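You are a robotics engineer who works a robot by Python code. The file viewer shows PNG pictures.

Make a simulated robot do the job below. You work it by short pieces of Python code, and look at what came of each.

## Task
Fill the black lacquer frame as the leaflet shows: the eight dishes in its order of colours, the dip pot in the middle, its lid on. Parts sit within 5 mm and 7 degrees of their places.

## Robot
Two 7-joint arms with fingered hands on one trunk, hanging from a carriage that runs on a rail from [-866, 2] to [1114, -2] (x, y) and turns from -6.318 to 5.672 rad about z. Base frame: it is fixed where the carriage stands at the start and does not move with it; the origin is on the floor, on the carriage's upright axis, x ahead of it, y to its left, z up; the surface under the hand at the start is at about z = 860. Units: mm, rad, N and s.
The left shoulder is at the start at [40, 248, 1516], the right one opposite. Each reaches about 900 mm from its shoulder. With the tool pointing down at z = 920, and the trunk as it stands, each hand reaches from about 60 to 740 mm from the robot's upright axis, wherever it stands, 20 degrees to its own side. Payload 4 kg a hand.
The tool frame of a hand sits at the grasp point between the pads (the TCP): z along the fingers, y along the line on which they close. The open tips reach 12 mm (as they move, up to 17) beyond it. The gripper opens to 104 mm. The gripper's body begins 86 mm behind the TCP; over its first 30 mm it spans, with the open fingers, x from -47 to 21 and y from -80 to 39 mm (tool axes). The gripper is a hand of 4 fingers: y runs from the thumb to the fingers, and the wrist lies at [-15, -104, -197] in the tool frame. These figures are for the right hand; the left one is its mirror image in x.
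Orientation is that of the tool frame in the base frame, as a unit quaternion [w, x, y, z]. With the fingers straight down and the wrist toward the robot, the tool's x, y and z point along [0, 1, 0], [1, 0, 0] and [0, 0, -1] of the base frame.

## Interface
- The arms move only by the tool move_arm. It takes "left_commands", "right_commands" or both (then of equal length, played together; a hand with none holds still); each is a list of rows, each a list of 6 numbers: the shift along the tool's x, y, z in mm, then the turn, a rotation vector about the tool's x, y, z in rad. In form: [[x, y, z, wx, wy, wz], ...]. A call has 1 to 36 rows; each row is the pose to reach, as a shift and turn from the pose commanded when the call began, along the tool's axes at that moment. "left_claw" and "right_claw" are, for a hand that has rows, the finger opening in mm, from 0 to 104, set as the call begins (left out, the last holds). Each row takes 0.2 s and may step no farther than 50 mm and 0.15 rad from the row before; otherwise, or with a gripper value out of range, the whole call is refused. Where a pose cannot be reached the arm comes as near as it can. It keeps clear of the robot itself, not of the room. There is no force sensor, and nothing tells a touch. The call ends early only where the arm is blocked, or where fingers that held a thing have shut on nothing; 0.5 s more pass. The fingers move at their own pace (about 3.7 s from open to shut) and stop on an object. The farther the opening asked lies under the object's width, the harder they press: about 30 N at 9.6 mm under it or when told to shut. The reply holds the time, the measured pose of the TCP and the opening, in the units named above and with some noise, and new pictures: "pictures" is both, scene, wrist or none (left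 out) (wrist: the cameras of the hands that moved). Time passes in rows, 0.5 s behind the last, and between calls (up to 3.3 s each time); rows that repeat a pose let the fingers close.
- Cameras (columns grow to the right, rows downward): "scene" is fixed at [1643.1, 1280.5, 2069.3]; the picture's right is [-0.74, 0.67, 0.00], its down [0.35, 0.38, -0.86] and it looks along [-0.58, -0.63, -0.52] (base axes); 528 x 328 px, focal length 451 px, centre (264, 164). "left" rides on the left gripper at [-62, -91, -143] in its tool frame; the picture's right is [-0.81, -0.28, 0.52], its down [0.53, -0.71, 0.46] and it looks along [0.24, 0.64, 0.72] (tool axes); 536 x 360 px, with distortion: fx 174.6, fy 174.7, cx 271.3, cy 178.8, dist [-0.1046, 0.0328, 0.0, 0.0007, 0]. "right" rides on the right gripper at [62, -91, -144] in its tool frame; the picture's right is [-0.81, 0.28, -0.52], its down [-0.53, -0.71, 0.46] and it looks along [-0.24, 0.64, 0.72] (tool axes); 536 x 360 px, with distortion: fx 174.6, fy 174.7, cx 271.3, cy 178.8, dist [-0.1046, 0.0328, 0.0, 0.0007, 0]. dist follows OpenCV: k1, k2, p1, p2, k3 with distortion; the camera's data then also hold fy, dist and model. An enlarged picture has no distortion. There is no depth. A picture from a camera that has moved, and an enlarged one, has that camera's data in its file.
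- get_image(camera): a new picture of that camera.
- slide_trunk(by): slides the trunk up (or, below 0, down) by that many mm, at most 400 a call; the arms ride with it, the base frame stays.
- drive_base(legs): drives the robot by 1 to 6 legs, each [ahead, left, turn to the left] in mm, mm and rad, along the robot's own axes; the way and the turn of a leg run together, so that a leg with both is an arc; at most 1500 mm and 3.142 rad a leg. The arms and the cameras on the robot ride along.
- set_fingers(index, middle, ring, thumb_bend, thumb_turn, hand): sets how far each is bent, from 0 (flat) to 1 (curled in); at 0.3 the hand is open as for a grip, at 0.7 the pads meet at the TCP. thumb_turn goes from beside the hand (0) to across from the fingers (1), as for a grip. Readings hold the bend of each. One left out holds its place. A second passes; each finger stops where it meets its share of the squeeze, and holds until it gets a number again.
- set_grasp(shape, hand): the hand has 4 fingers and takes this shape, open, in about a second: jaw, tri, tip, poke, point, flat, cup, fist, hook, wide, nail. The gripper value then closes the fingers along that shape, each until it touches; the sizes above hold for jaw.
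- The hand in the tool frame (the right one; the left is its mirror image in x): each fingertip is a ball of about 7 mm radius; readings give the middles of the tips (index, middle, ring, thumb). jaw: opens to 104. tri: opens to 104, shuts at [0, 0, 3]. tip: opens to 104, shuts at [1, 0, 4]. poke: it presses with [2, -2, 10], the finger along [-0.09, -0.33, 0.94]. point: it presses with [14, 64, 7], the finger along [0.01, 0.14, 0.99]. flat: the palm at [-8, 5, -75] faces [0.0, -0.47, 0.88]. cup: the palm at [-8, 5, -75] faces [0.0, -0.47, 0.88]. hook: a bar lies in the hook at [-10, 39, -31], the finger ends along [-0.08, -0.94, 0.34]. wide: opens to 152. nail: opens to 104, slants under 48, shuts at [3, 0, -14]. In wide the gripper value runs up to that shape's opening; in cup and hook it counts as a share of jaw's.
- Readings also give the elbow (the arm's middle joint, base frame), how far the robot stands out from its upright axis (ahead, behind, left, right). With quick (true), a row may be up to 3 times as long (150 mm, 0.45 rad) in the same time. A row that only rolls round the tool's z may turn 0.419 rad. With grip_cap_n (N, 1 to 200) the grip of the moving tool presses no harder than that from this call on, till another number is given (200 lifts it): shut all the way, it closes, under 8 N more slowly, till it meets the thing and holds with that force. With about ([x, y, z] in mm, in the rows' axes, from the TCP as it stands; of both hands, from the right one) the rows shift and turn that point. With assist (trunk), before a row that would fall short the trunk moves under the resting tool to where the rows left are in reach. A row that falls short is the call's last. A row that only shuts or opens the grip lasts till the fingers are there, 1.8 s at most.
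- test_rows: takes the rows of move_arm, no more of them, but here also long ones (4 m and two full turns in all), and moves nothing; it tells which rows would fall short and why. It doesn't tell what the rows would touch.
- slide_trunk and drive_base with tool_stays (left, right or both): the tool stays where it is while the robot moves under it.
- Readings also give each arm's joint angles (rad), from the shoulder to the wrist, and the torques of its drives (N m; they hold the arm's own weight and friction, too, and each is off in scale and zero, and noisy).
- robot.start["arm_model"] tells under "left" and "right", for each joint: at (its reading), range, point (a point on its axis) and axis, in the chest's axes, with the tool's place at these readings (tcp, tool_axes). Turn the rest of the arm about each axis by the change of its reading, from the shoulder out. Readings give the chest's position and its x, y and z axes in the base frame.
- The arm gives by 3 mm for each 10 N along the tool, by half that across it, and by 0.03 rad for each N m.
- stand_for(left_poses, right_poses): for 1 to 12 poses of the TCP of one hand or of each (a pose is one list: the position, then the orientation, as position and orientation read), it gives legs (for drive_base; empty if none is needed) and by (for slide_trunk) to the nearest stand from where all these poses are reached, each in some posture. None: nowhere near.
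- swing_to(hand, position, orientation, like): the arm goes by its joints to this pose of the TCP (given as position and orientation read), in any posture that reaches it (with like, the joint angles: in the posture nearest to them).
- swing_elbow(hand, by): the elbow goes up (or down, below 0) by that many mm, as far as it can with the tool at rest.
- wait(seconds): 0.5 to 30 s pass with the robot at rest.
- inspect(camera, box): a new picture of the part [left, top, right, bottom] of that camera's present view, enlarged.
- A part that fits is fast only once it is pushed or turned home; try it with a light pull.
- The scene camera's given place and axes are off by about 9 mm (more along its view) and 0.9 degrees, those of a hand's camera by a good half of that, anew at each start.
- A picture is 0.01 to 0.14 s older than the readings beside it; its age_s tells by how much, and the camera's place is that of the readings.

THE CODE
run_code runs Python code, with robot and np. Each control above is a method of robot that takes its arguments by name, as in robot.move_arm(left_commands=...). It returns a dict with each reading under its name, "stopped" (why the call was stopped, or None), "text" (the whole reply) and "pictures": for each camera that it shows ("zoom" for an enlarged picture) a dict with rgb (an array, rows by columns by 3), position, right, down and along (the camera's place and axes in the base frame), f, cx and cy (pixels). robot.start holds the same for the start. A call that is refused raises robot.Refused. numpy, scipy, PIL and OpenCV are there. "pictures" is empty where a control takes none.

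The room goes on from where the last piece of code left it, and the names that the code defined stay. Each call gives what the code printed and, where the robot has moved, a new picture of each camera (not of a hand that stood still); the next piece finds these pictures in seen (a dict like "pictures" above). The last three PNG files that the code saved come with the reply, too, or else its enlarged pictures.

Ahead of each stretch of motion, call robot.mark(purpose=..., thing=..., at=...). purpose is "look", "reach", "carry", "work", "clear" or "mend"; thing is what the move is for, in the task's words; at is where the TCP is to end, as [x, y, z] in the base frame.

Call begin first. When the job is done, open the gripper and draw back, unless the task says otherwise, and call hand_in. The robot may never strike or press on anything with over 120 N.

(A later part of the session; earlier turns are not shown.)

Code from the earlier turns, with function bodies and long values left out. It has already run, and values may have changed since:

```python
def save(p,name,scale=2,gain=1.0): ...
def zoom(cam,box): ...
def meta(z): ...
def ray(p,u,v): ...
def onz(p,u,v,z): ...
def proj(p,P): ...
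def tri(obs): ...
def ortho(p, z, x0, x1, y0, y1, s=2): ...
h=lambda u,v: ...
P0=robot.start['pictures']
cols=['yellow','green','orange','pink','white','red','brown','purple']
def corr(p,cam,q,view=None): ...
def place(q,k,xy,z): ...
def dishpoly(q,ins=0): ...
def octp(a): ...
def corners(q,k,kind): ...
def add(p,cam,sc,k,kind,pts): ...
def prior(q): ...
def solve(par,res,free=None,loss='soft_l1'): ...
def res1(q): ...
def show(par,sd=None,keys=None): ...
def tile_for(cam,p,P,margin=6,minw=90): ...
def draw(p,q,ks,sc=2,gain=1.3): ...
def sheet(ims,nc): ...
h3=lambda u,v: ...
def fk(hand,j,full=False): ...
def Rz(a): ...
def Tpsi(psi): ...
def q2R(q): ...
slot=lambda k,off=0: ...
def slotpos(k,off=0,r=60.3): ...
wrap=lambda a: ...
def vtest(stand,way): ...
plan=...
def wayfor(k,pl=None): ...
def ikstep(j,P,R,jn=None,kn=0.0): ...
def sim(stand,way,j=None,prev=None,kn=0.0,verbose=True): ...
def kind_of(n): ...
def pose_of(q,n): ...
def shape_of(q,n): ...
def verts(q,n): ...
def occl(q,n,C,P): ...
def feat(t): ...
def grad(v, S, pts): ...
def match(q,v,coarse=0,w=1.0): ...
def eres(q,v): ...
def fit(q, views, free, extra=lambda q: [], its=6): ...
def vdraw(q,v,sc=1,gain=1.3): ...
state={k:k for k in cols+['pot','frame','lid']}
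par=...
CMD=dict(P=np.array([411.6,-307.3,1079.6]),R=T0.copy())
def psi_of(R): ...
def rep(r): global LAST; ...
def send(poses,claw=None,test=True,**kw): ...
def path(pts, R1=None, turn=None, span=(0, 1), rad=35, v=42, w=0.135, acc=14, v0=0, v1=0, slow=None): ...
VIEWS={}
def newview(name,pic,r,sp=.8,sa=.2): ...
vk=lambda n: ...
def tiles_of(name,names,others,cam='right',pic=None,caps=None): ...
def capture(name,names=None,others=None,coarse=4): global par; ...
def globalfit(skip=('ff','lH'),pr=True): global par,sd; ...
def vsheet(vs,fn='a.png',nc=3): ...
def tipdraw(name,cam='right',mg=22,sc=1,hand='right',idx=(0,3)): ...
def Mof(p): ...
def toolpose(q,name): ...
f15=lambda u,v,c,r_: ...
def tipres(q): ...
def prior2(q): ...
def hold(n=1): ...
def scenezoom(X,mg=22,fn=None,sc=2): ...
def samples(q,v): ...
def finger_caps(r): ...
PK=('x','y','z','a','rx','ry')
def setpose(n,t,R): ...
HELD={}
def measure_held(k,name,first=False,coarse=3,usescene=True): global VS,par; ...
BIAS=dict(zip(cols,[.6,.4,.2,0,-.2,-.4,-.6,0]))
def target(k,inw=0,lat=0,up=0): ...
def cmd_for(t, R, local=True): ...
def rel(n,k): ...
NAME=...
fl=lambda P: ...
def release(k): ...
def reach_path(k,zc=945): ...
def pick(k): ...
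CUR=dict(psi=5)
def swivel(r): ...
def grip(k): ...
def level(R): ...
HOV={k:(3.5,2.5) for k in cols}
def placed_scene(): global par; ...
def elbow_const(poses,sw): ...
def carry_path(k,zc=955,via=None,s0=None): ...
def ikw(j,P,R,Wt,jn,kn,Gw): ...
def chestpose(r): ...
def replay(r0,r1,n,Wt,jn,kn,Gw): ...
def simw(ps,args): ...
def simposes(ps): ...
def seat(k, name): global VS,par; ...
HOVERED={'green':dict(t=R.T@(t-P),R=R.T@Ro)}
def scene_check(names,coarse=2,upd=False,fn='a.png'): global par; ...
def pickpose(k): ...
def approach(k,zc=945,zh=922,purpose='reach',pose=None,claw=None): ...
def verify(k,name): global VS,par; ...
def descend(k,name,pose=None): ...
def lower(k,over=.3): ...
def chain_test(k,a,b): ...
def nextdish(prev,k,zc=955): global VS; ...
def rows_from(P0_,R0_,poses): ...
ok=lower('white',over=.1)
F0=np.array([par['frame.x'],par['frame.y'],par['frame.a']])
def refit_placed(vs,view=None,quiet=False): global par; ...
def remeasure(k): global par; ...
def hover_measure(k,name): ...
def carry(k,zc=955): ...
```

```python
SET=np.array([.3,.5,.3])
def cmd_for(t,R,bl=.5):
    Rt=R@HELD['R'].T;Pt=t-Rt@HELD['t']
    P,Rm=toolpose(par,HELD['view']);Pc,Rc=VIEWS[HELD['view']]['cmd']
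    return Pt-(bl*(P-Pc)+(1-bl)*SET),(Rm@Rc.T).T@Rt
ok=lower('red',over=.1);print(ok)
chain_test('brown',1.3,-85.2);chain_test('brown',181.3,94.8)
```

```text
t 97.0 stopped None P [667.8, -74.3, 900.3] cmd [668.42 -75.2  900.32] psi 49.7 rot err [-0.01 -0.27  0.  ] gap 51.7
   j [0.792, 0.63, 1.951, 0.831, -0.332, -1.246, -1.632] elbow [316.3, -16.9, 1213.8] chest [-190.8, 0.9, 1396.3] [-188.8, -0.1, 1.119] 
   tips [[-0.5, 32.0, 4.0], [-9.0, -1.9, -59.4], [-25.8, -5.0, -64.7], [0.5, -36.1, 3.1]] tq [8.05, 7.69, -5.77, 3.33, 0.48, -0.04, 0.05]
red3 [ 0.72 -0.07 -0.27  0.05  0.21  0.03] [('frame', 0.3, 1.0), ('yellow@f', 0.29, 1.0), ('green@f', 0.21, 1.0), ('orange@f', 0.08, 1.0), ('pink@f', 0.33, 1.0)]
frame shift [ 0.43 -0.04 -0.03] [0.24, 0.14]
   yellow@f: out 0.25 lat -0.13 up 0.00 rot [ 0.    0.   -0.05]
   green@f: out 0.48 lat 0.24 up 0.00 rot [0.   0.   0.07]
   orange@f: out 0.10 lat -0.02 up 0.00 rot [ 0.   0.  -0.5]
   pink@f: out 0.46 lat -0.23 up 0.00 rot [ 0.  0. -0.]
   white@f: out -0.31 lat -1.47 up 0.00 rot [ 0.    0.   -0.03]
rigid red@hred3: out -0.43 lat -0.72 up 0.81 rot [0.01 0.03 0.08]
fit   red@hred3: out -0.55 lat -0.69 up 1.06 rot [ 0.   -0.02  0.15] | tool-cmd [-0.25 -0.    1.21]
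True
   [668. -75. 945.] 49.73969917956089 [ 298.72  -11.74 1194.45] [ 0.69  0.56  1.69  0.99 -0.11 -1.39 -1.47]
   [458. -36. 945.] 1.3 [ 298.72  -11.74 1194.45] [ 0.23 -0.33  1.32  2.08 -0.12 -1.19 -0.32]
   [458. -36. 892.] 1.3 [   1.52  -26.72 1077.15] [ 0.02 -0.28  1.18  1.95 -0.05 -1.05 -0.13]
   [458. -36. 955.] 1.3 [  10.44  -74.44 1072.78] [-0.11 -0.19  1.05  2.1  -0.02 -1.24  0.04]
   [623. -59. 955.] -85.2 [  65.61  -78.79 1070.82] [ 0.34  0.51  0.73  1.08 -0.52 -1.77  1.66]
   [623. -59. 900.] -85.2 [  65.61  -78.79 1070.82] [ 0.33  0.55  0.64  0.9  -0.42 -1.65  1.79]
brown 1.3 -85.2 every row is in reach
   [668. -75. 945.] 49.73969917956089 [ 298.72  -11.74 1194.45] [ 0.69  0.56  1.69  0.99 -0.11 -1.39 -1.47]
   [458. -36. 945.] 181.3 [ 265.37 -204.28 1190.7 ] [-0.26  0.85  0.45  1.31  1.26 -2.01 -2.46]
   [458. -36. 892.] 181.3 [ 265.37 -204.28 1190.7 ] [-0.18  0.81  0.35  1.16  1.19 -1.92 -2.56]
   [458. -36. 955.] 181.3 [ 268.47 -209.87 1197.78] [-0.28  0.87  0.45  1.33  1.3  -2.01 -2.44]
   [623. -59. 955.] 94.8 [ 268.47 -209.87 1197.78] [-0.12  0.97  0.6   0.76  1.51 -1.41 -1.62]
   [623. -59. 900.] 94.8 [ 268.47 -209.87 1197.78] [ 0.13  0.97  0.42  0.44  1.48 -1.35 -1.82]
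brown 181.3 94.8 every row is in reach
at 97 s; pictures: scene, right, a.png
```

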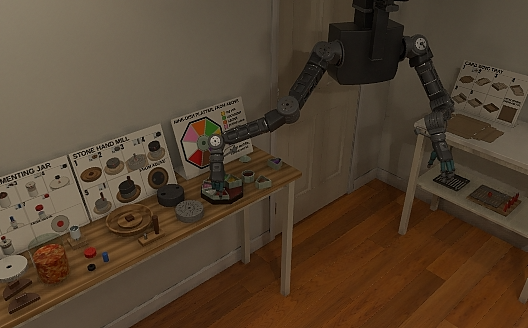

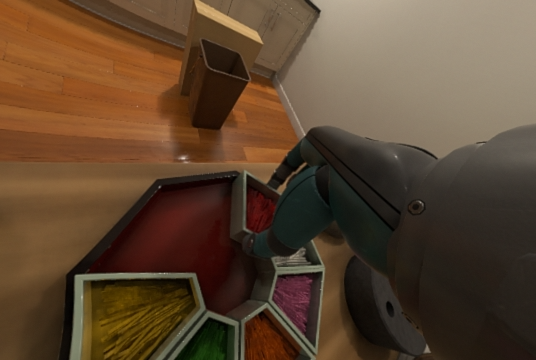

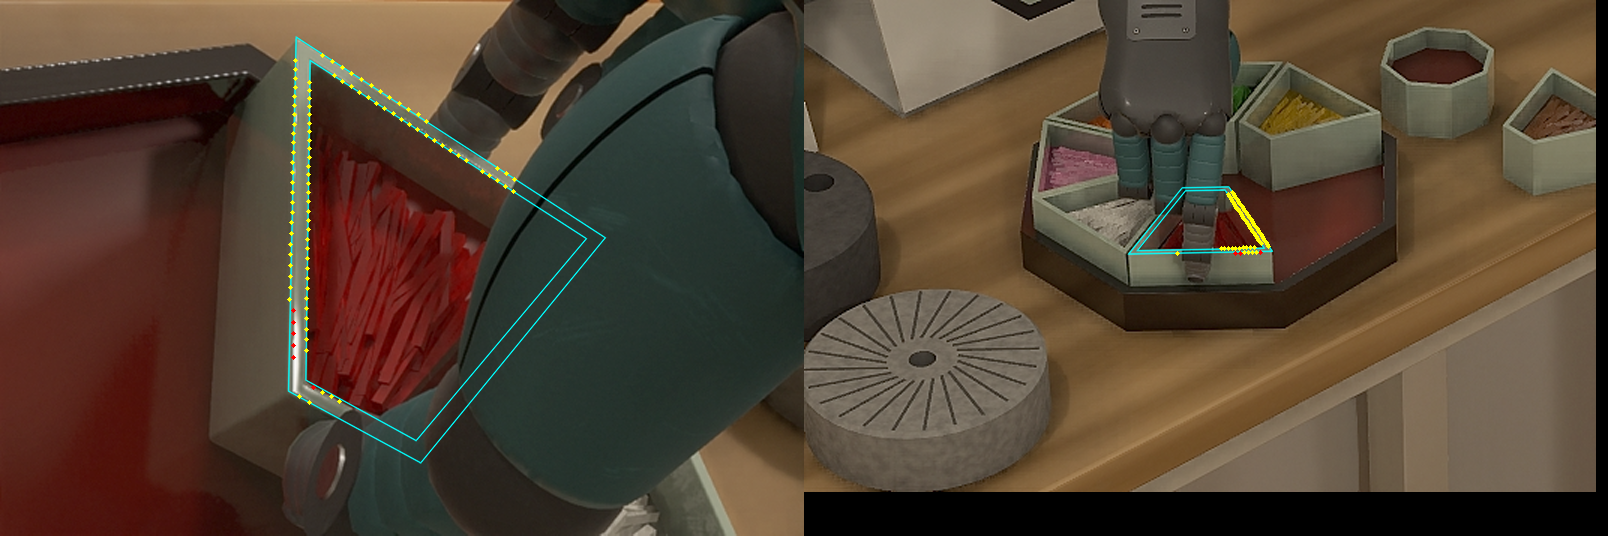

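```python
def release(k):
    t,R=pose_of(par,HELD['n']);n=k+'@f';t0,R0=target(k);d=R0.T@(t-t0)
    par[n+'.x'],par[n+'.y'],par[n+'.a']=float(t[0]),float(t[1]),float(np.degrees(np.arctan2(R[1,0],R[0,0])));state[k]=n
    mv=R0@[max(0,-d[0]),0,-d[2]] if d[2]>.6 else np.zeros(3)
    robot.mark(purpose='clear',thing=NAME[k],at=fl(CMD['P']+mv))
    send([(CMD['P']+mv,CMD['R'])]*(3 if mv.any() else 1),claw=67,test=False)
BIAS['brown']=-.8
nextdish('red','brown')
```

```text
t 98.0 stopped None P [667.2, -73.9, 899.3] cmd [668.77 -74.78 899.26] psi 49.7 rot err [-0.01 -0.27  0.  ] gap 69.2
   j [0.791, 0.63, 1.953, 0.826, -0.33, -1.243, -1.632] elbow [315.0, -18.1, 1216.8] chest [-190.7, 0.9, 1396.2] [-188.8, -0.1, 1.119] 
   tips [[-0.1, 40.5, 3.6], [-9.5, -3.0, -51.6], [-24.5, -6.5, -60.0], [0.2, -42.1, 2.9]] tq [7.77, 8.19, -5.99, 2.67, 0.37, 0.04, 0.14]
sim rows 10 elbow nearest wall [ 312.  -16. 1210.] end j [ 0.47 -0.37  1.55  2.02 -0.15 -1.09 -0.57]
t 100.5 stopped None P [455.5, -35.4, 919.9] cmd [457.12 -36.85 922.  ] psi 1.2 rot err [-0.08 -0.24 -0.14] gap 69.0
   j [1.349, -0.035, 2.295, 2.025, -0.218, -0.908, -1.576] elbow [198.2, 203.8, 1301.9] chest [-190.7, 0.9, 1395.8] [-188.8, -0.1, 1.119] 
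   tips [[-0.1, 40.5, 3.6], [-9.5, -2.6, -46.5], [-24.6, -6.6, -56.4], [0.2, -42.1, 2.9]] tq [10.71, 0.23, -7.99, 2.85, 0.32, -0.07, 0.09]
frame shift [ 0.4  -0.01 -0.01] [0.15]
   yellow@f: out 0.11 lat -0.13 up 0.00 rot [ 0.    0.   -0.11]
   green@f: out 0.41 lat 0.27 up 0.00 rot [0.   0.   0.04]
   orange@f: out 0.09 lat 0.03 up 0.00 rot [ 0.    0.   -0.58]
   pink@f: out 0.52 lat -0.07 up 0.00 rot [ 0.   0.  -0.1]
   white@f: out -0.35 lat -1.61 up 0.00 rot [ 0.    0.   -0.01]
   red@f: out -0.61 lat -0.60 up 0.00 rot [0.  0.  0.1]
brown0 [-0.14 -0.5   0.12  0.1  -0.12  0.03] [('frame', 0.18, 1.0), ('red@f', 0.39, 0.95)]
verify brown [-0.14 -0.1   0.  ] [(0.97, 0.21), (1.0, 0.39)]
t 101.7 stopped None P [459.2, -37.0, 894.0] cmd [458.05 -37.92 894.04] psi 1.2 rot err [-0.08 -0.08 -0.29] gap 69.0
   j [1.292, -0.016, 2.323, 1.946, -0.171, -0.881, -1.59] elbow [196.8, 197.6, 1286.0] chest [-191.4, 0.7, 1395.6] [-188.8, -0.1, 1.119] 
   tips [[-0.1, 40.5, 3.6], [-9.5, -2.6, -46.5], [-24.6, -6.6, -56.4], [0.2, -42.1, 2.9]] tq [10.71, 1.06, -8.07, 2.6, 0.21, 0.04, 0.13]
t 103.2 stopped None P [459.3, -37.2, 893.8] cmd [458.05 -37.92 894.04] psi 1.2 rot err [-0.08 -0.08 -0.29] gap 52.4
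   j [1.292, -0.016, 2.323, 1.946, -0.171, -0.881, -1.59] elbow [196.8, 197.6, 1286.0] chest [-191.5, 0.7, 1395.6] [-188.8, -0.1, 1.119] 
   tips [[-0.5, 32.9, 4.4], [-8.6, -3.2, -53.4], [-24.8, -7.2, -60.8], [0.0, -34.9, 3.1]] tq [10.9, 0.68, -8.0, 2.82, 0.33, 0.01, 0.12]
brown1 [ 0.36  0.12  0.03 -0.03  0.1   0.02] [('frame', 0.12, 1.0), ('red@f', 0.45, 0.97)]
brown@hbrown1.x 458.84±0.09 | brown@hbrown1.y -36.21±0.14 | brown@hbrown1.z 861.93±0.07 | brown@hbrown1.a -178.64±0.15 | brown@hbrown1.rx 0.13±0.21 | brown@hbrown1.ry -0.10±0.16
in hand [ 0.78 -0.01 31.05] up [-0.    0.01 -1.  ] yaw -179.86 | tool-cmd [ 0.71  1.05 -1.06] [-0.22 -0.2  -0.28]
sim rows 16 elbow nearest wall [ 252.   88. 1197.] end j [ 0.86  0.26  1.49  1.06 -1.48 -1.31  1.41]
t 106.9 stopped None P [618.3, -63.9, 940.9] cmd [619.2  -63.41 940.01] psi -85.3 rot err [-0.11 -0.    0.1 ] gap 51.9
   j [1.606, 0.602, 2.56, 1.061, -0.061, 0.791, -1.18] elbow [341.4, 74.8, 1377.8] chest [-190.2, -0.6, 1396.6] [-188.8, -0.1, 1.119] 
   tips [[-0.5, 32.9, 4.4], [-8.9, -2.0, -59.3], [-25.0, -3.8, -66.4], [0.0, -34.9, 3.1]] tq [12.34, -0.98, -5.42, -3.37, -0.45, 0.14, 0.06]
brown2 [ 0.07  1.    0.47 -0.07  0.1  -0.2 ] [('frame', 0.44, 1.0), ('orange@f', 0.53, 1.0), ('pink@f', 0.44, 1.0), ('white@f', 0.26, 0.99), ('red@f', 0.22, 1.0)]
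brown@hbrown2.x 618.44±0.15 | brown@hbrown2.y -63.12±0.14 | brown@hbrown2.z 909.21±0.13 | brown@hbrown2.a 94.78±0.15 | brown@hbrown2.rx 0.29±0.21 | brown@hbrown2.ry -0.08±0.16
in hand [ 0.06  0.09 31.7 ] up [ 0.  0. -1.] yaw -179.96 | tool-cmd [-0.74  0.45  0.9 ] [-0.13  0.16  0.13]
frame shift [ 0.5  -0.01  0.01] [0.26, 0.22]
   yellow@f: out -0.20 lat -0.18 up 0.00 rot [ 0.    0.   -0.06]
   green@f: out 0.45 lat 0.12 up 0.00 rot [0.   0.   0.06]
   orange@f: out 0.06 lat -0.08 up 0.00 rot [ 0.    0.   -0.55]
   pink@f: out 0.42 lat -0.33 up 0.00 rot [ 0.    0.   -0.07]
   white@f: out -0.43 lat -1.59 up 0.00 rot [0.   0.   0.03]
   red@f: out -0.63 lat -0.59 up 0.00 rot [0.   0.   0.11]
brown@hbrown2: out -3.54 lat 4.60 up 39.41 rot [ 0.3  -0.08 -0.  ]
in hand [ 0.05  0.09 31.68] tool-cmd [-0.71  0.52  0.91]
at 107 s; pictures: scene, right, c.png, a.png, b.png
```

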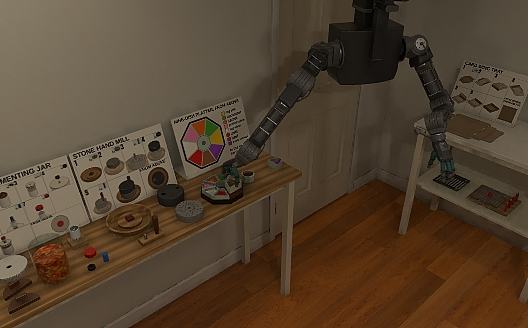

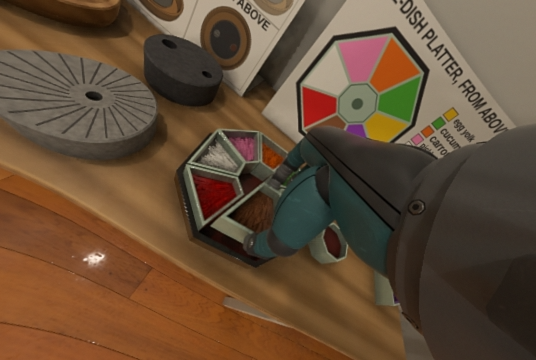

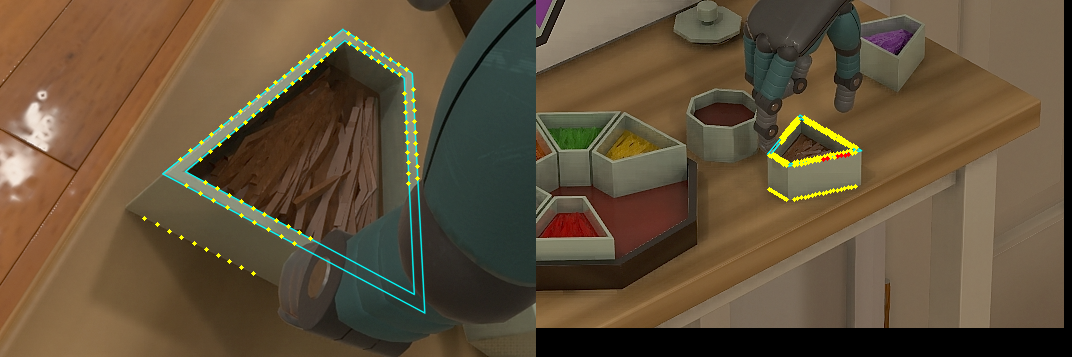

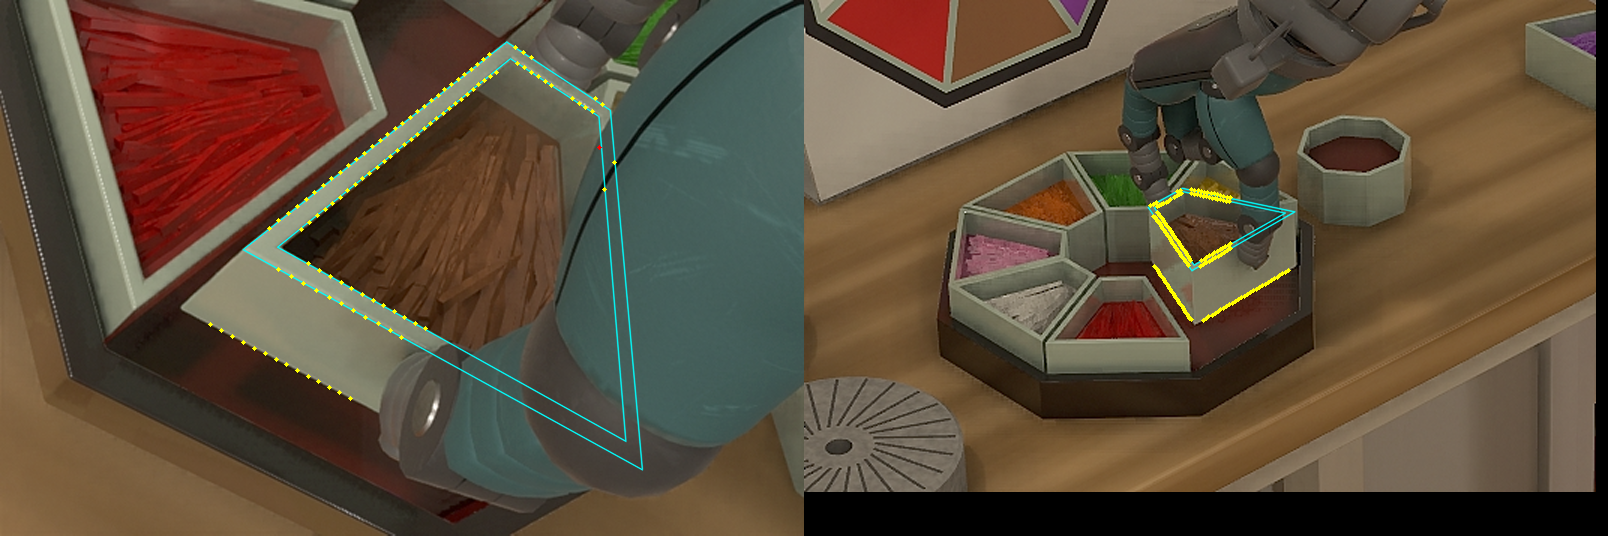

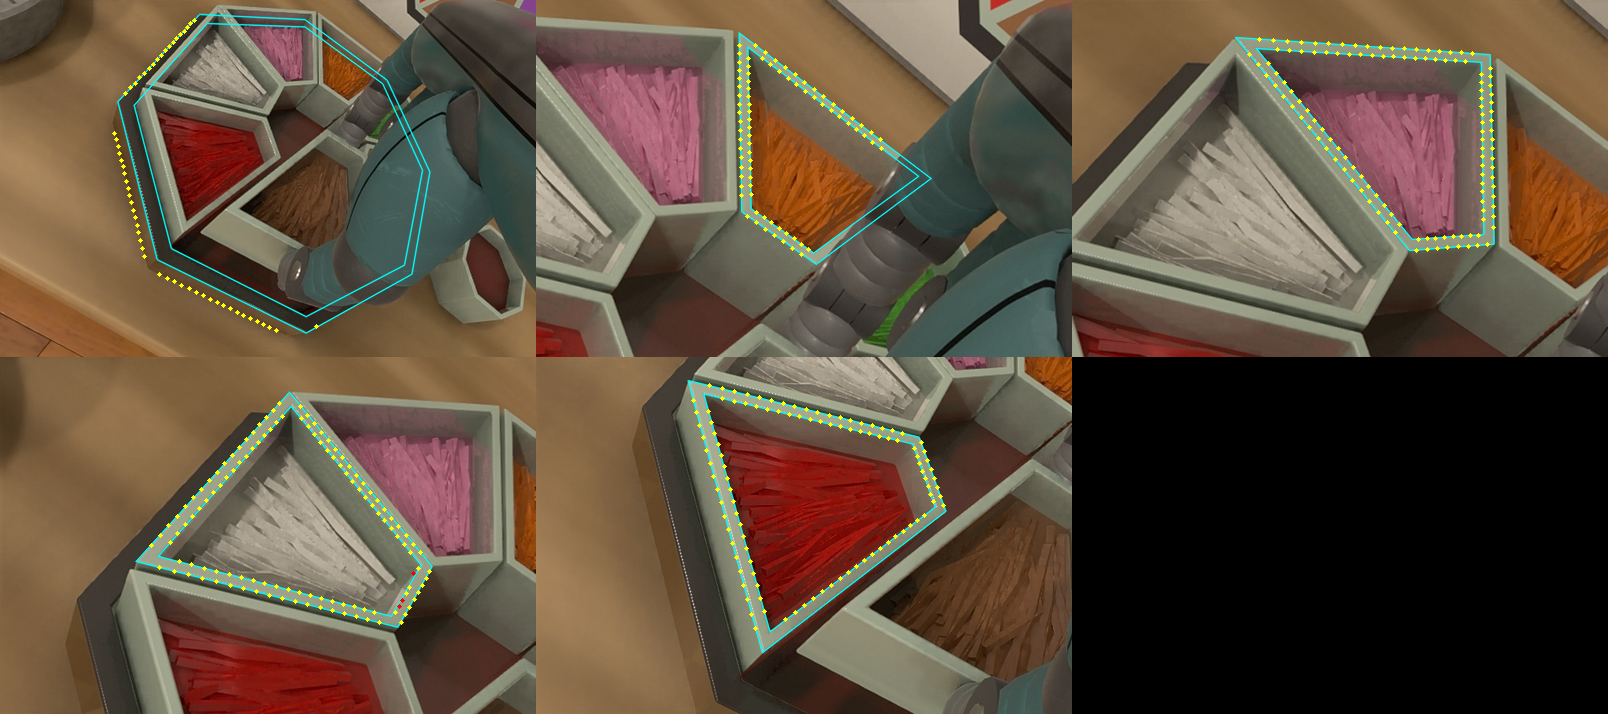

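```python
SET=np.array([0,.4,.9])
ok=lower('brown',over=.2);print(ok)
chain_test('purple',-178,-40.2);chain_test('purple',2,139.8)
```

```text
t 108.6 stopped None P [623.9, -58.6, 901.6] cmd [622.95 -59.21 900.21] psi -85.3 rot err [-0.14 -0.39  0.09] gap 52.1
   j [1.382, 0.543, 2.491, 0.902, 0.236, 0.827, -1.264] elbow [327.2, 79.6, 1321.3] chest [-190.1, -0.7, 1396.3] [-188.8, -0.1, 1.119] 
   tips [[-0.7, 33.7, 3.7], [-8.9, -2.0, -59.3], [-25.0, -3.8, -66.4], [-0.2, -33.7, 3.0]] tq [12.35, 0.7, -5.31, -2.31, -0.26, -0.16, 0.07]
brown3 [-0.44  0.   -0.52  0.03 -0.06 -0.  ] [('frame', 0.18, 1.0), ('orange@f', 0.49, 1.0), ('pink@f', 0.16, 1.0), ('white@f', 0.37, 0.89), ('red@f', 0.14, 1.0)]
frame shift [ 0.48 -0.06  0.01] [0.25, 0.17]
   yellow@f: out -0.22 lat -0.22 up 0.00 rot [ 0.    0.   -0.06]
   green@f: out 0.40 lat 0.07 up 0.00 rot [0.   0.   0.03]
   orange@f: out 0.01 lat -0.00 up 0.00 rot [ 0.    0.   -0.58]
   pink@f: out 0.38 lat -0.23 up 0.00 rot [ 0.    0.   -0.06]
   white@f: out -0.40 lat -1.59 up 0.00 rot [0.   0.   0.07]
   red@f: out -0.52 lat -0.60 up 0.00 rot [0.   0.   0.13]
rigid brown@hbrown3: out 0.62 lat -1.20 up -0.97 rot [-0.47  0.03  0.07]
fit   brown@hbrown3: out 0.41 lat -0.59 up 0.03 rot [-0.42  0.03  0.1 ] | tool-cmd [0.53 0.93 0.34]
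True
   [623. -59. 945.] -85.39470691708934 [ 326.05   86.67 1327.22] [ 1.43  0.43  2.26  1.05  0.52  0.86 -1.46]
   [ 281. -120.  945.] -178 [ 326.05   86.67 1327.22] [ 0.93 -0.12  1.94  1.99  1.8   1.86 -1.  ]
   [ 281. -120.  892.] -178 [ 326.05   86.67 1327.22] [ 0.67 -0.18  1.83  1.86  2.08  1.97 -0.83]
   [ 281. -120.  955.] -178 [ 326.05   86.67 1327.22] [ 0.79 -0.17  1.81  2.01  1.9   2.01 -0.97]
   [581. -80. 955.] -40.2 [ 154.01 -108.44 1089.2 ] [-0.02  0.27  0.89  1.64  2.81  1.45 -2.22]
   [581. -80. 900.] -40.2 [ 154.27 -129.77 1092.48] [-0.09  0.3   0.81  1.51  2.86  1.34 -2.07]
purple -178 -40.2 every row is in reach
   [623. -59. 945.] -85.39470691708934 [ 326.05   86.67 1327.22] [ 1.43  0.43  2.26  1.05  0.52  0.86 -1.46]
   [ 281. -120.  945.] 2 [ 325.94   82.92 1473.84] [ 1.23 -0.04  2.57  2.44  0.13 -1.41 -1.82]
   [ 281. -120.  892.] 2 [ 325.94   82.92 1473.84] [ 1.01 -0.27  2.54  2.28  0.29 -1.27 -1.6 ]
   [ 281. -120.  955.] 2 [ 325.94   82.92 1473.84] [ 0.97 -0.4   2.41  2.47  0.23 -1.35 -1.39]
   [581. -80. 955.] 139.8 [ 272.77 -134.   1165.61] [ 0.33  0.89  0.82  0.52  0.68 -1.94 -2.42]
   [581. -80. 900.] 139.8 [-198.54 -260.56 1301.1 ] [-1.15 -0.4  -2.57  0.03 -2.86 -2.01  3.  ]
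purple 2 139.8 right hand would fall short: row 19 (row 19: the arm is stretched; short by 24.0 mm and 0.0 rad; the last pose is in reach with the trunk moved by -50.0 mm; with assist the robot looks for a place from which the rows are in reach)
at 109 s; pictures: scene, right, a.png
```

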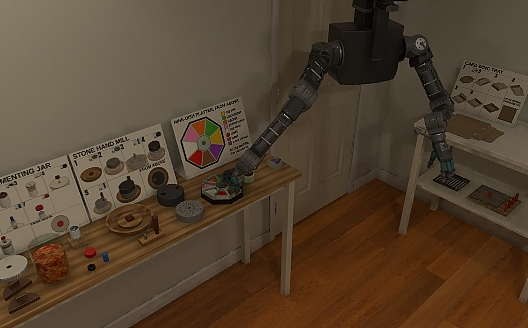

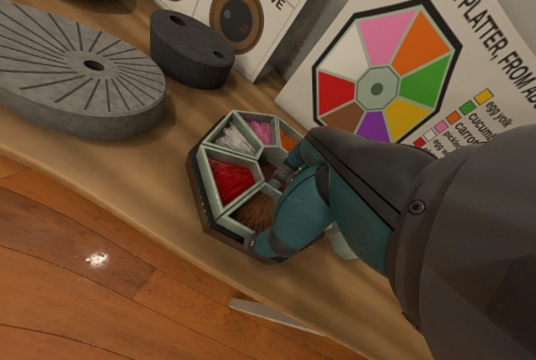

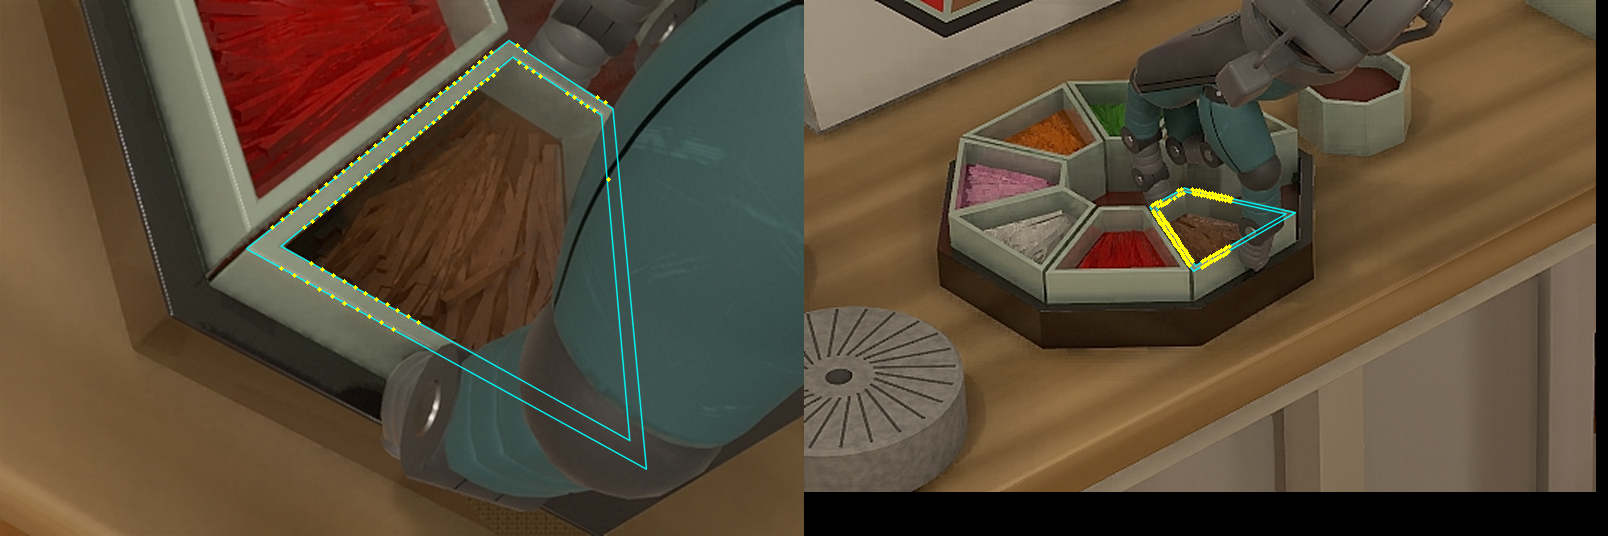

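```python
BIAS['purple']=-.5;HOV['purple']=(1.8,0)
nextdish('brown','purple',953)
```

```text
t 109.9 stopped None P [623.6, -58.1, 898.4] cmd [622.95 -59.21 900.21] psi -85.3 rot err [-0.03 -0.39  0.09] gap 66.6
   j [1.379, 0.545, 2.492, 0.901, 0.236, 0.826, -1.262] elbow [330.4, 78.9, 1320.2] chest [-190.1, -0.6, 1396.2] [-188.8, -0.1, 1.119] 
   tips [[0.1, 40.7, 3.3], [-8.7, -3.1, -48.5], [-25.4, -7.2, -55.7], [0.7, -41.9, 2.6]] tq [13.06, 1.13, -6.16, -1.91, -0.5, 0.17, 0.08]
sim rows 16 elbow nearest wall [ 326.   86. 1324.] end j [ 1.01 -0.07  2.05  1.94  1.75  1.72 -0.99]
t 113.5 stopped None P [284.2, -118.1, 921.8] cmd [ 280.59 -120.32  922.  ] psi -177.9 rot err [ 0.17 -0.32  0.06] gap 66.6
   j [1.707, 0.527, 2.47, 1.927, 1.025, 0.913, -0.838] elbow [328.9, 91.5, 1408.3] chest [-192.1, -0.1, 1395.6] [-188.8, -0.1, 1.119] 
   tips [[0.1, 40.7, 3.3], [-9.1, -4.2, -47.1], [-25.4, -7.2, -55.7], [0.7, -41.9, 2.6]] tq [8.52, -1.44, -5.5, 0.98, -0.49, 0.39, 0.11]
frame shift [ 0.53  0.07 -0.01] [0.15]
   yellow@f: out 0.10 lat -0.17 up 0.00 rot [ 0.    0.   -0.12]
   green@f: out 0.40 lat 0.25 up 0.00 rot [ 0.    0.   -0.01]
   orange@f: out 0.09 lat 0.03 up 0.00 rot [ 0.    0.   -0.59]
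   pink@f: out 0.53 lat -0.11 up 0.00 rot [ 0.    0.   -0.09]
   white@f: out -0.34 lat -1.64 up 0.00 rot [0.   0.   0.01]
   red@f: out -0.54 lat -0.67 up 0.00 rot [0.   0.   0.08]
   brown@f: out 0.30 lat -0.22 up 0.00 rot [0.   0.   0.11]
purple0 [-0.26 -0.46  0.01  0.07 -0.04  0.08] [('lid', 0.39, 1.0)]
verify purple [-0.18  0.04  0.05] [(1.0, 0.31), (1.0, 0.49)]
t 114.8 stopped None P [278.1, -123.2, 892.5] cmd [ 277.71 -121.61  892.95] psi -177.9 rot err [ 0.17 -0.32  0.09] gap 66.6
   j [1.63, 0.564, 2.546, 1.869, 1.044, 0.878, -0.838] elbow [334.7, 87.5, 1385.8] chest [-192.1, -0.1, 1395.6] [-188.8, -0.1, 1.119] 
   tips [[0.1, 40.7, 3.3], [-9.1, -4.2, -47.1], [-25.4, -7.2, -55.7], [0.7, -41.9, 2.6]] tq [8.15, -0.76, -5.13, 1.41, -0.33, 0.27, 0.05]
t 116.1 stopped None P [277.9, -123.1, 892.4] cmd [ 277.71 -121.61  892.95] psi -177.9 rot err [ 0.09 -0.24  0.09] gap 52.4
   j [1.63, 0.564, 2.546, 1.869, 1.044, 0.878, -0.838] elbow [333.3, 85.3, 1381.4] chest [-192.1, -0.1, 1395.5] [-188.8, -0.1, 1.119] 
   tips [[0.6, 31.8, 4.3], [-8.9, -3.9, -51.9], [-24.9, -6.9, -59.9], [-0.3, -35.9, 2.6]] tq [8.35, -0.99, -5.23, 1.18, -0.45, 0.38, 0.07]
purple1 [-0.08  0.81  0.63 -0.1   0.11 -0.18] [('lid', 0.53, 0.97)]
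purple@hpurple1.x 279.89±0.11 | purple@hpurple1.y -119.60±0.16 | purple@hpurple1.z 862.32±0.10 | purple@hpurple1.a 1.89±0.18 | purple@hpurple1.rx -0.46±0.24 | purple@hpurple1.ry -0.10±0.17
in hand [-0.62 -0.46 31.09] up [-0.01 -0.   -1.  ] yaw 179.77 | tool-cmd [1.56 1.15 0.46] [ 0.4  -0.34  0.1 ]
sim rows 23 elbow nearest wall [ 157.   79. 1128.] end j [ 0.59 -0.    1.43  1.6   2.32  1.06 -2.74]
t 121.2 stopped None P [583.9, -80.4, 940.7] cmd [582.79 -81.43 940.06] psi -39.7 rot err [ 0.25 -0.26  0.34] gap 51.5
   j [1.738, 0.489, 2.447, 1.602, 0.124, -0.068, -1.983] elbow [322.5, 102.2, 1420.2] chest [-192.2, -0.1, 1395.6] [-188.8, -0.1, 1.119] 
   tips [[0.6, 31.8, 4.3], [-9.4, -2.8, -57.3], [-25.8, -4.2, -64.7], [-0.3, -35.9, 2.6]] tq [12.01, -1.9, -6.99, -1.24, -0.05, -0.28, 0.11]
purple2 [-0.92 -0.12  0.19  0.13  0.11 -0.01] [('pot', 0.31, 1.0), ('frame', 0.19, 0.93), ('pink@f', 0.49, 1.0), ('white@f', 0.46, 1.0), ('red@f', 0.2, 0.99), ('brown@f', 0.24, 1.0)]
purple@hpurple2.x 581.51±0.13 | purple@hpurple2.y -80.80±0.13 | purple@hpurple2.z 908.74±0.09 | purple@hpurple2.a 139.36±0.16 | purple@hpurple2.rx -0.27±0.20 | purple@hpurple2.ry 0.10±0.18
in hand [-1.11 -0.65 31.02] up [ 0.  0. -1.] yaw 179.08 | tool-cmd [-0.28  1.01 -0.3 ] [ 0.1  -0.39  0.32]
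frame shift [ 0.49  0.08 -0.01] [0.13, 0.16]
   yellow@f: out 0.09 lat -0.06 up 0.00 rot [ 0.    0.   -0.13]
   green@f: out 0.46 lat 0.26 up 0.00 rot [ 0.    0.   -0.01]
   orange@f: out 0.20 lat 0.01 up 0.00 rot [ 0.    0.   -0.59]
   pink@f: out 0.51 lat -0.24 up 0.00 rot [ 0.    0.   -0.07]
   white@f: out -0.30 lat -1.67 up 0.00 rot [0.   0.   0.06]
   red@f: out -0.51 lat -0.73 up 0.00 rot [0.   0.   0.09]
   brown@f: out 0.25 lat -0.34 up 0.00 rot [0.   0.   0.11]
purple@hpurple2: out -0.87 lat 0.39 up 38.92 rot [-0.28  0.08 -0.42]
in hand [-1.1  -0.66 31.01] tool-cmd [-0.24  1.   -0.29]
at 121 s; pictures: scene, right, c.png, a.png, b.png
```

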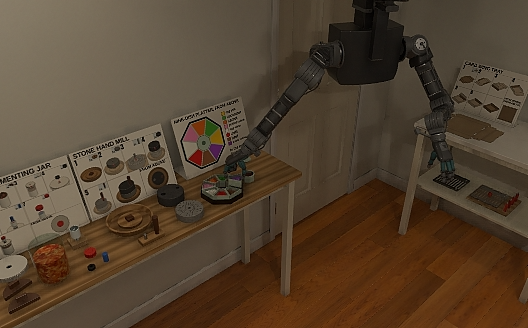

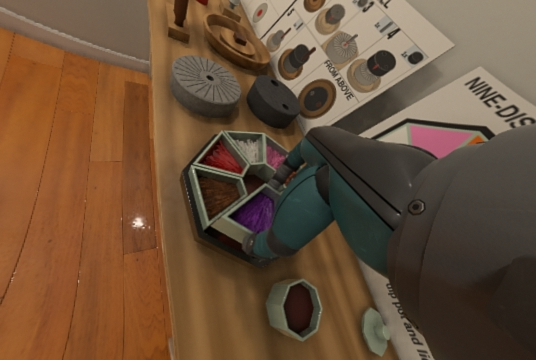

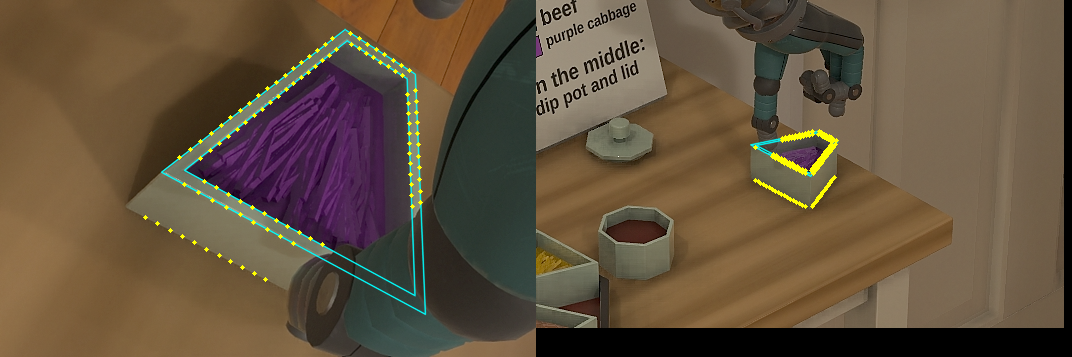

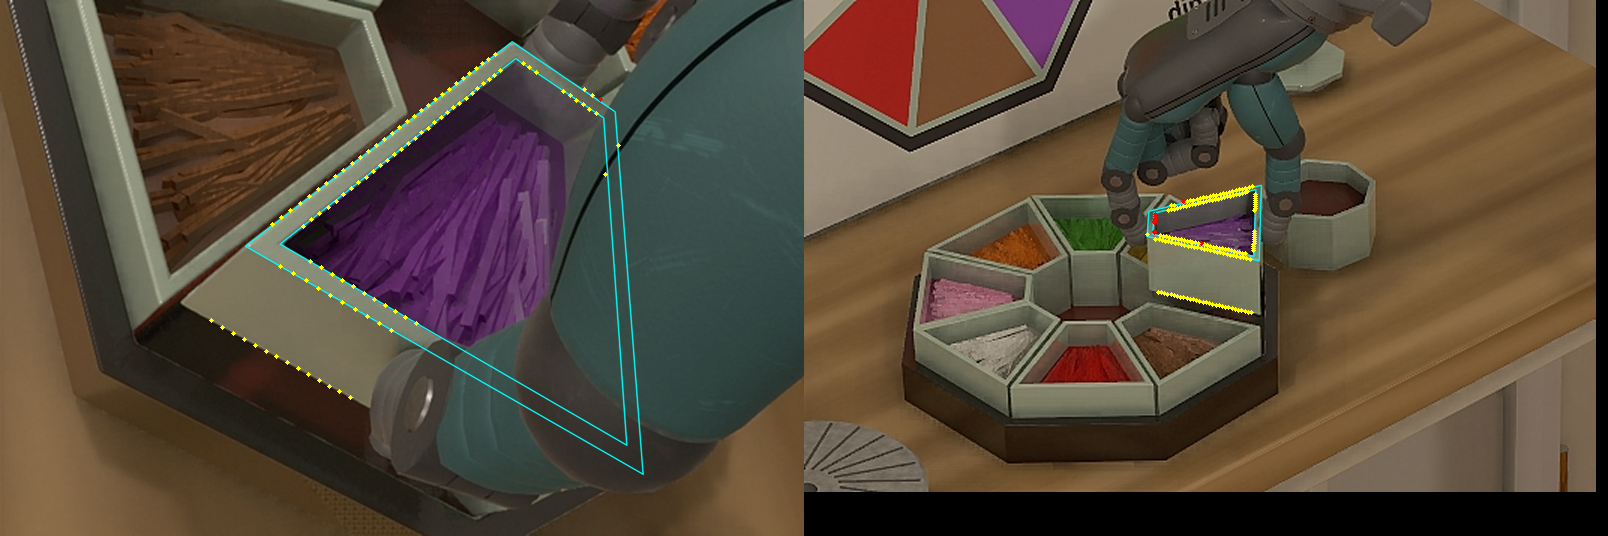

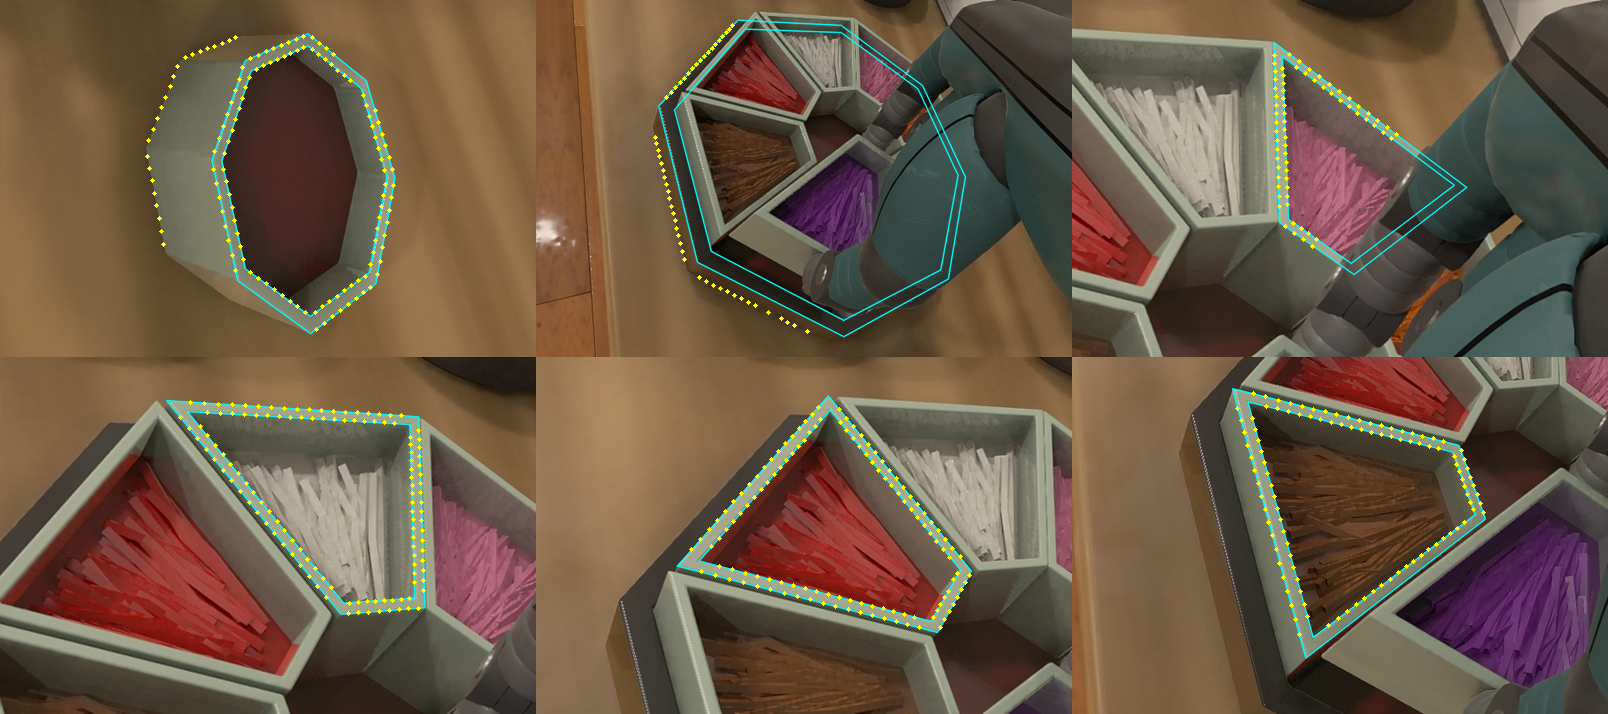

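```python
k='purple';SET=np.array([.4,.8,.4])
Pa,_=cmd_for(*target(k,2.0,0,20));Pm,_=cmd_for(*target(k,1.8,0,11));Pn,_=cmd_for(*target(k,-.1,0,3));Pf,Rf=cmd_for(*target(k,-.1,0,-.4))
send(path([Pa,Pm,Pn,Pf],Rf,rad=3,v=7,acc=4,slow=(8,4.5),span=(0,.4)))
print(seat(k,k+'3'))
```

```text
t 123.3 stopped None P [582.8, -80.4, 900.6] cmd [582.1  -80.31 900.39] psi -39.8 rot err [ 0.   -0.19 -0.23] gap 51.7
   j [1.599, 0.487, 2.505, 1.501, 0.15, -0.054, -1.934] elbow [318.5, 105.9, 1381.0] chest [-191.9, -0.3, 1395.6] [-188.8, -0.1, 1.119] 
   tips [[-0.1, 33.4, 3.7], [-9.4, -2.8, -57.3], [-25.8, -4.2, -64.7], [-0.3, -34.7, 2.9]] tq [12.03, -1.23, -4.94, -0.96, -0.14, -0.26, 0.08]
purple3 [-0.38  0.65  0.25 -0.01 -0.02 -0.02] [('pot', 0.33, 1.0), ('frame', 0.16, 1.0), ('pink@f', 0.29, 1.0), ('white@f', 0.44, 0.96), ('red@f', 0.26, 0.99), ('brown@f', 0.11, 1.0)]
frame shift [0.51 0.08 0.01] [0.19, 0.12]
   yellow@f: out 0.12 lat -0.09 up 0.00 rot [ 0.    0.   -0.15]
   green@f: out 0.42 lat 0.16 up 0.00 rot [ 0.    0.   -0.09]
   orange@f: out 0.20 lat -0.05 up 0.00 rot [ 0.    0.   -0.62]
   pink@f: out 0.53 lat -0.30 up 0.00 rot [ 0.    0.   -0.11]
   white@f: out -0.30 lat -1.67 up 0.00 rot [0.   0.   0.03]
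   red@f: out -0.54 lat -0.72 up 0.00 rot [0.   0.   0.07]
   brown@f: out 0.31 lat -0.36 up 0.00 rot [0.   0.   0.09]
rigid purple@hpurple3: out 0.38 lat -0.55 up -0.59 rot [ 0.24  0.04 -0.55]
fit   purple@hpurple3: out 0.30 lat -0.52 up 0.13 rot [ 0.12 -0.02  0.19] | tool-cmd [ 0.3   1.59 -0.14]
True
at 123 s; pictures: scene, right, a.png
```

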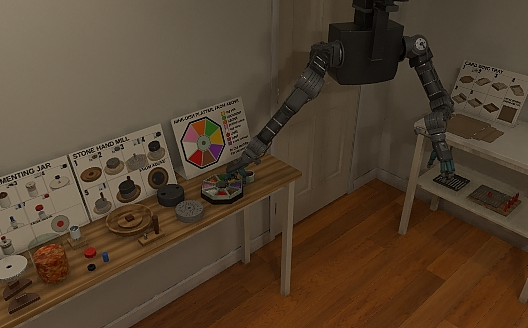

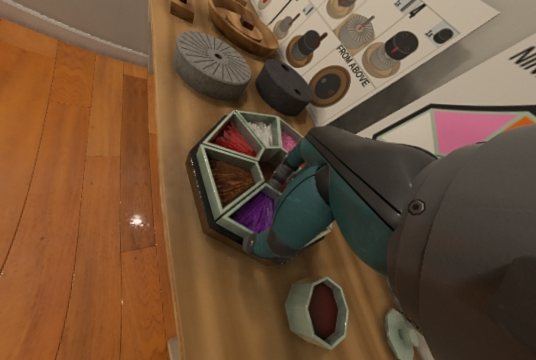

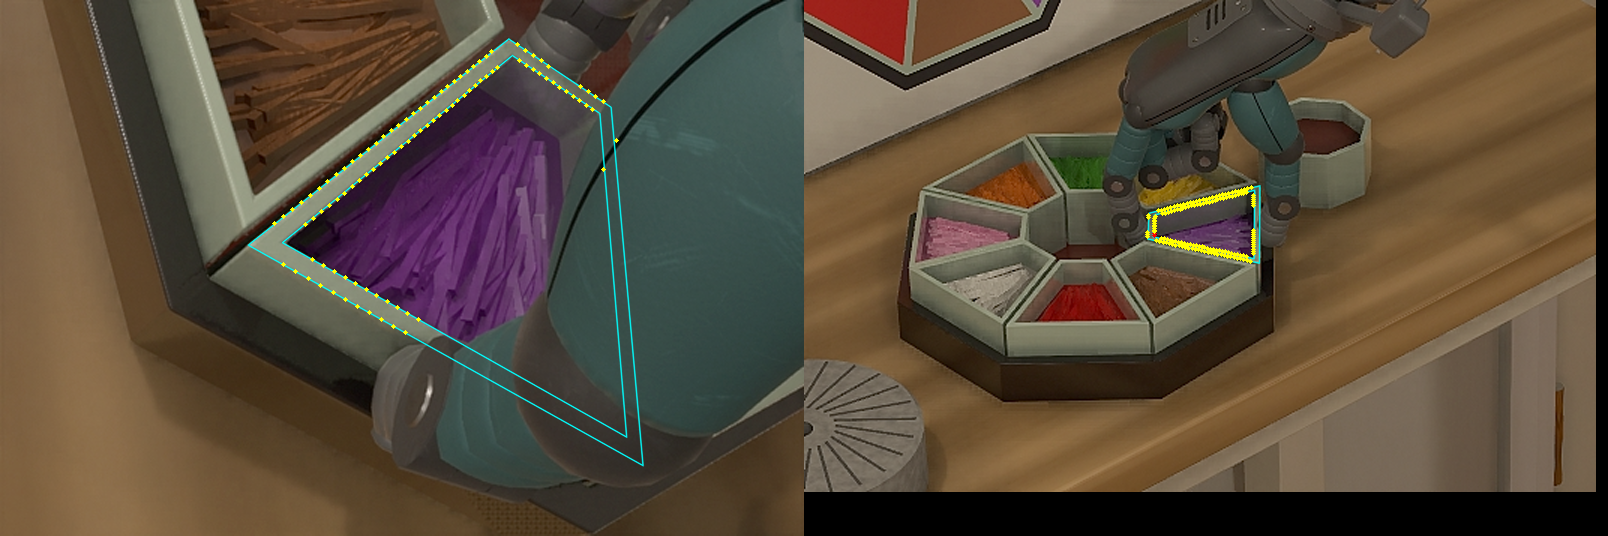

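```python
NAME.update(pot='dip pot',lid='lid of the dip pot');plan['pot']=(-4.9,4.8)
def way_test(way):
    poses=[];prev=(CMD['P'],CUR['psi'])
    for P,ps_ in way:
        P=np.array(P,float);n=max(1,int(np.ceil(abs(ps_-prev[1])/12)))
        poses+=[(prev[0]+(P-prev[0])*i/n,Tpsi(prev[1]+(ps_-prev[1])*i/n)) for i in range(1,n+1)];prev=(P,ps_)
    t=robot.test_rows(right_commands=rows_from(CMD['P'],CMD['R'],poses));print(t['text'].split('\n')[0]);return not t.get('right hand would fall short')
good=way_test([([582,-80,940],-40),([469,-122,940],-5),([469,-122,896],-5),([469,-122,958],-5),([627,-119,958],5),([627,-119,914],5),([627,-119,940],5),([364,-268,940],5),([364,-268,884],5),([364,-268,950],5),([627,-119,950],10),([627,-119,920],10)])
if good:
    release('purple');approach('pot',zc=940);sv=placed_scene();refit_placed(sv)
    print(verify('pot','pot0'));P,R=toolpose(par,'pot0');print(P,P-CMD['P'],pickpose('pot'))
    u,v=proj(corr(P0['scene'],'scene',par),[364,-268,872]);LS=zoom('scene',[int(u-24),int(v-15),int(u+24),int(v+15)]);save(LS,'a.png',3,1.6)
```

```text
every row is in reach
t 124.6 stopped None P [581.6, -78.3, 899.1] cmd [582.1  -80.31 900.39] psi -39.8 rot err [ 0.   -0.19 -0.23] gap 67.4
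   j [1.597, 0.487, 2.506, 1.499, 0.15, -0.056, -1.934] elbow [322.1, 105.6, 1377.3] chest [-192.1, -0.1, 1395.6] [-188.8, -0.1, 1.119] 
   tips [[0.5, 41.3, 4.7], [-9.3, -3.6, -48.8], [-25.0, -6.7, -56.3], [-0.4, -42.5, 2.5]] tq [11.74, -0.51, -6.89, -1.11, -0.07, -0.16, 0.08]
sim rows 9 elbow nearest wall [ 326.   95. 1432.] end j [ 1.52  0.39  2.41  1.98 -0.27 -0.92 -1.91]
t 126.9 stopped None P [468.0, -123.4, 921.4] cmd [ 468.27 -122.99  922.  ] psi -5.1 rot err [-0.01 -0.16 -0.19] gap 67.4
   j [1.742, 0.644, 2.487, 1.977, -0.243, -0.841, -2.292] elbow [345.3, 61.0, 1414.1] chest [-191.7, 0.3, 1396.7] [-188.8, -0.1, 1.119] 
   tips [[0.5, 41.3, 4.7], [-9.0, -3.9, -46.9], [-25.8, -7.5, -54.7], [-0.4, -42.5, 2.5]] tq [8.26, -1.9, -6.0, 0.6, 0.09, -0.27, 0.06]
frame shift [0.49 0.04 0.02] [0.15]
   yellow@f: out 0.17 lat -0.12 up 0.00 rot [ 0.    0.   -0.13]
   green@f: out 0.43 lat 0.23 up 0.00 rot [ 0.    0.   -0.06]
   orange@f: out 0.14 lat -0.03 up 0.00 rot [ 0.    0.   -0.63]
   pink@f: out 0.53 lat -0.17 up 0.00 rot [ 0.    0.   -0.16]
   white@f: out -0.34 lat -1.69 up 0.00 rot [0.   0.   0.02]
   red@f: out -0.53 lat -0.71 up 0.00 rot [0.   0.   0.02]
   brown@f: out 0.34 lat -0.30 up 0.00 rot [0.   0.   0.06]
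   purple@f: out 0.30 lat -0.32 up 0.00 rot [0.   0.   0.13]
pot0 [-0.21  0.69  1.15  0.1   0.02  0.07] [('frame', 0.31, 0.98), ('lid', 0.65, 0.94), ('yellow@f', 0.8, 1.0), ('pink@f', 0.64, 1.0), ('white@f', 0.55, 0.98), ('red@f', 0.3, 1.0), ('brown@f', 0.39, 1.0), ('purple@f', 0.22, 1.0)]
verify pot [-0.15  0.09 -0.08] [(0.92, 0.28), (0.99, 0.57)]
True
[ 467.86 -123.36  919.78] [-0.41 -0.37 -2.22] (array([ 468.62, -122.4 ,  892.47]), np.float64(-4.9929624126534575))
at 127 s; pictures: scene, right, c.png, a.png
```

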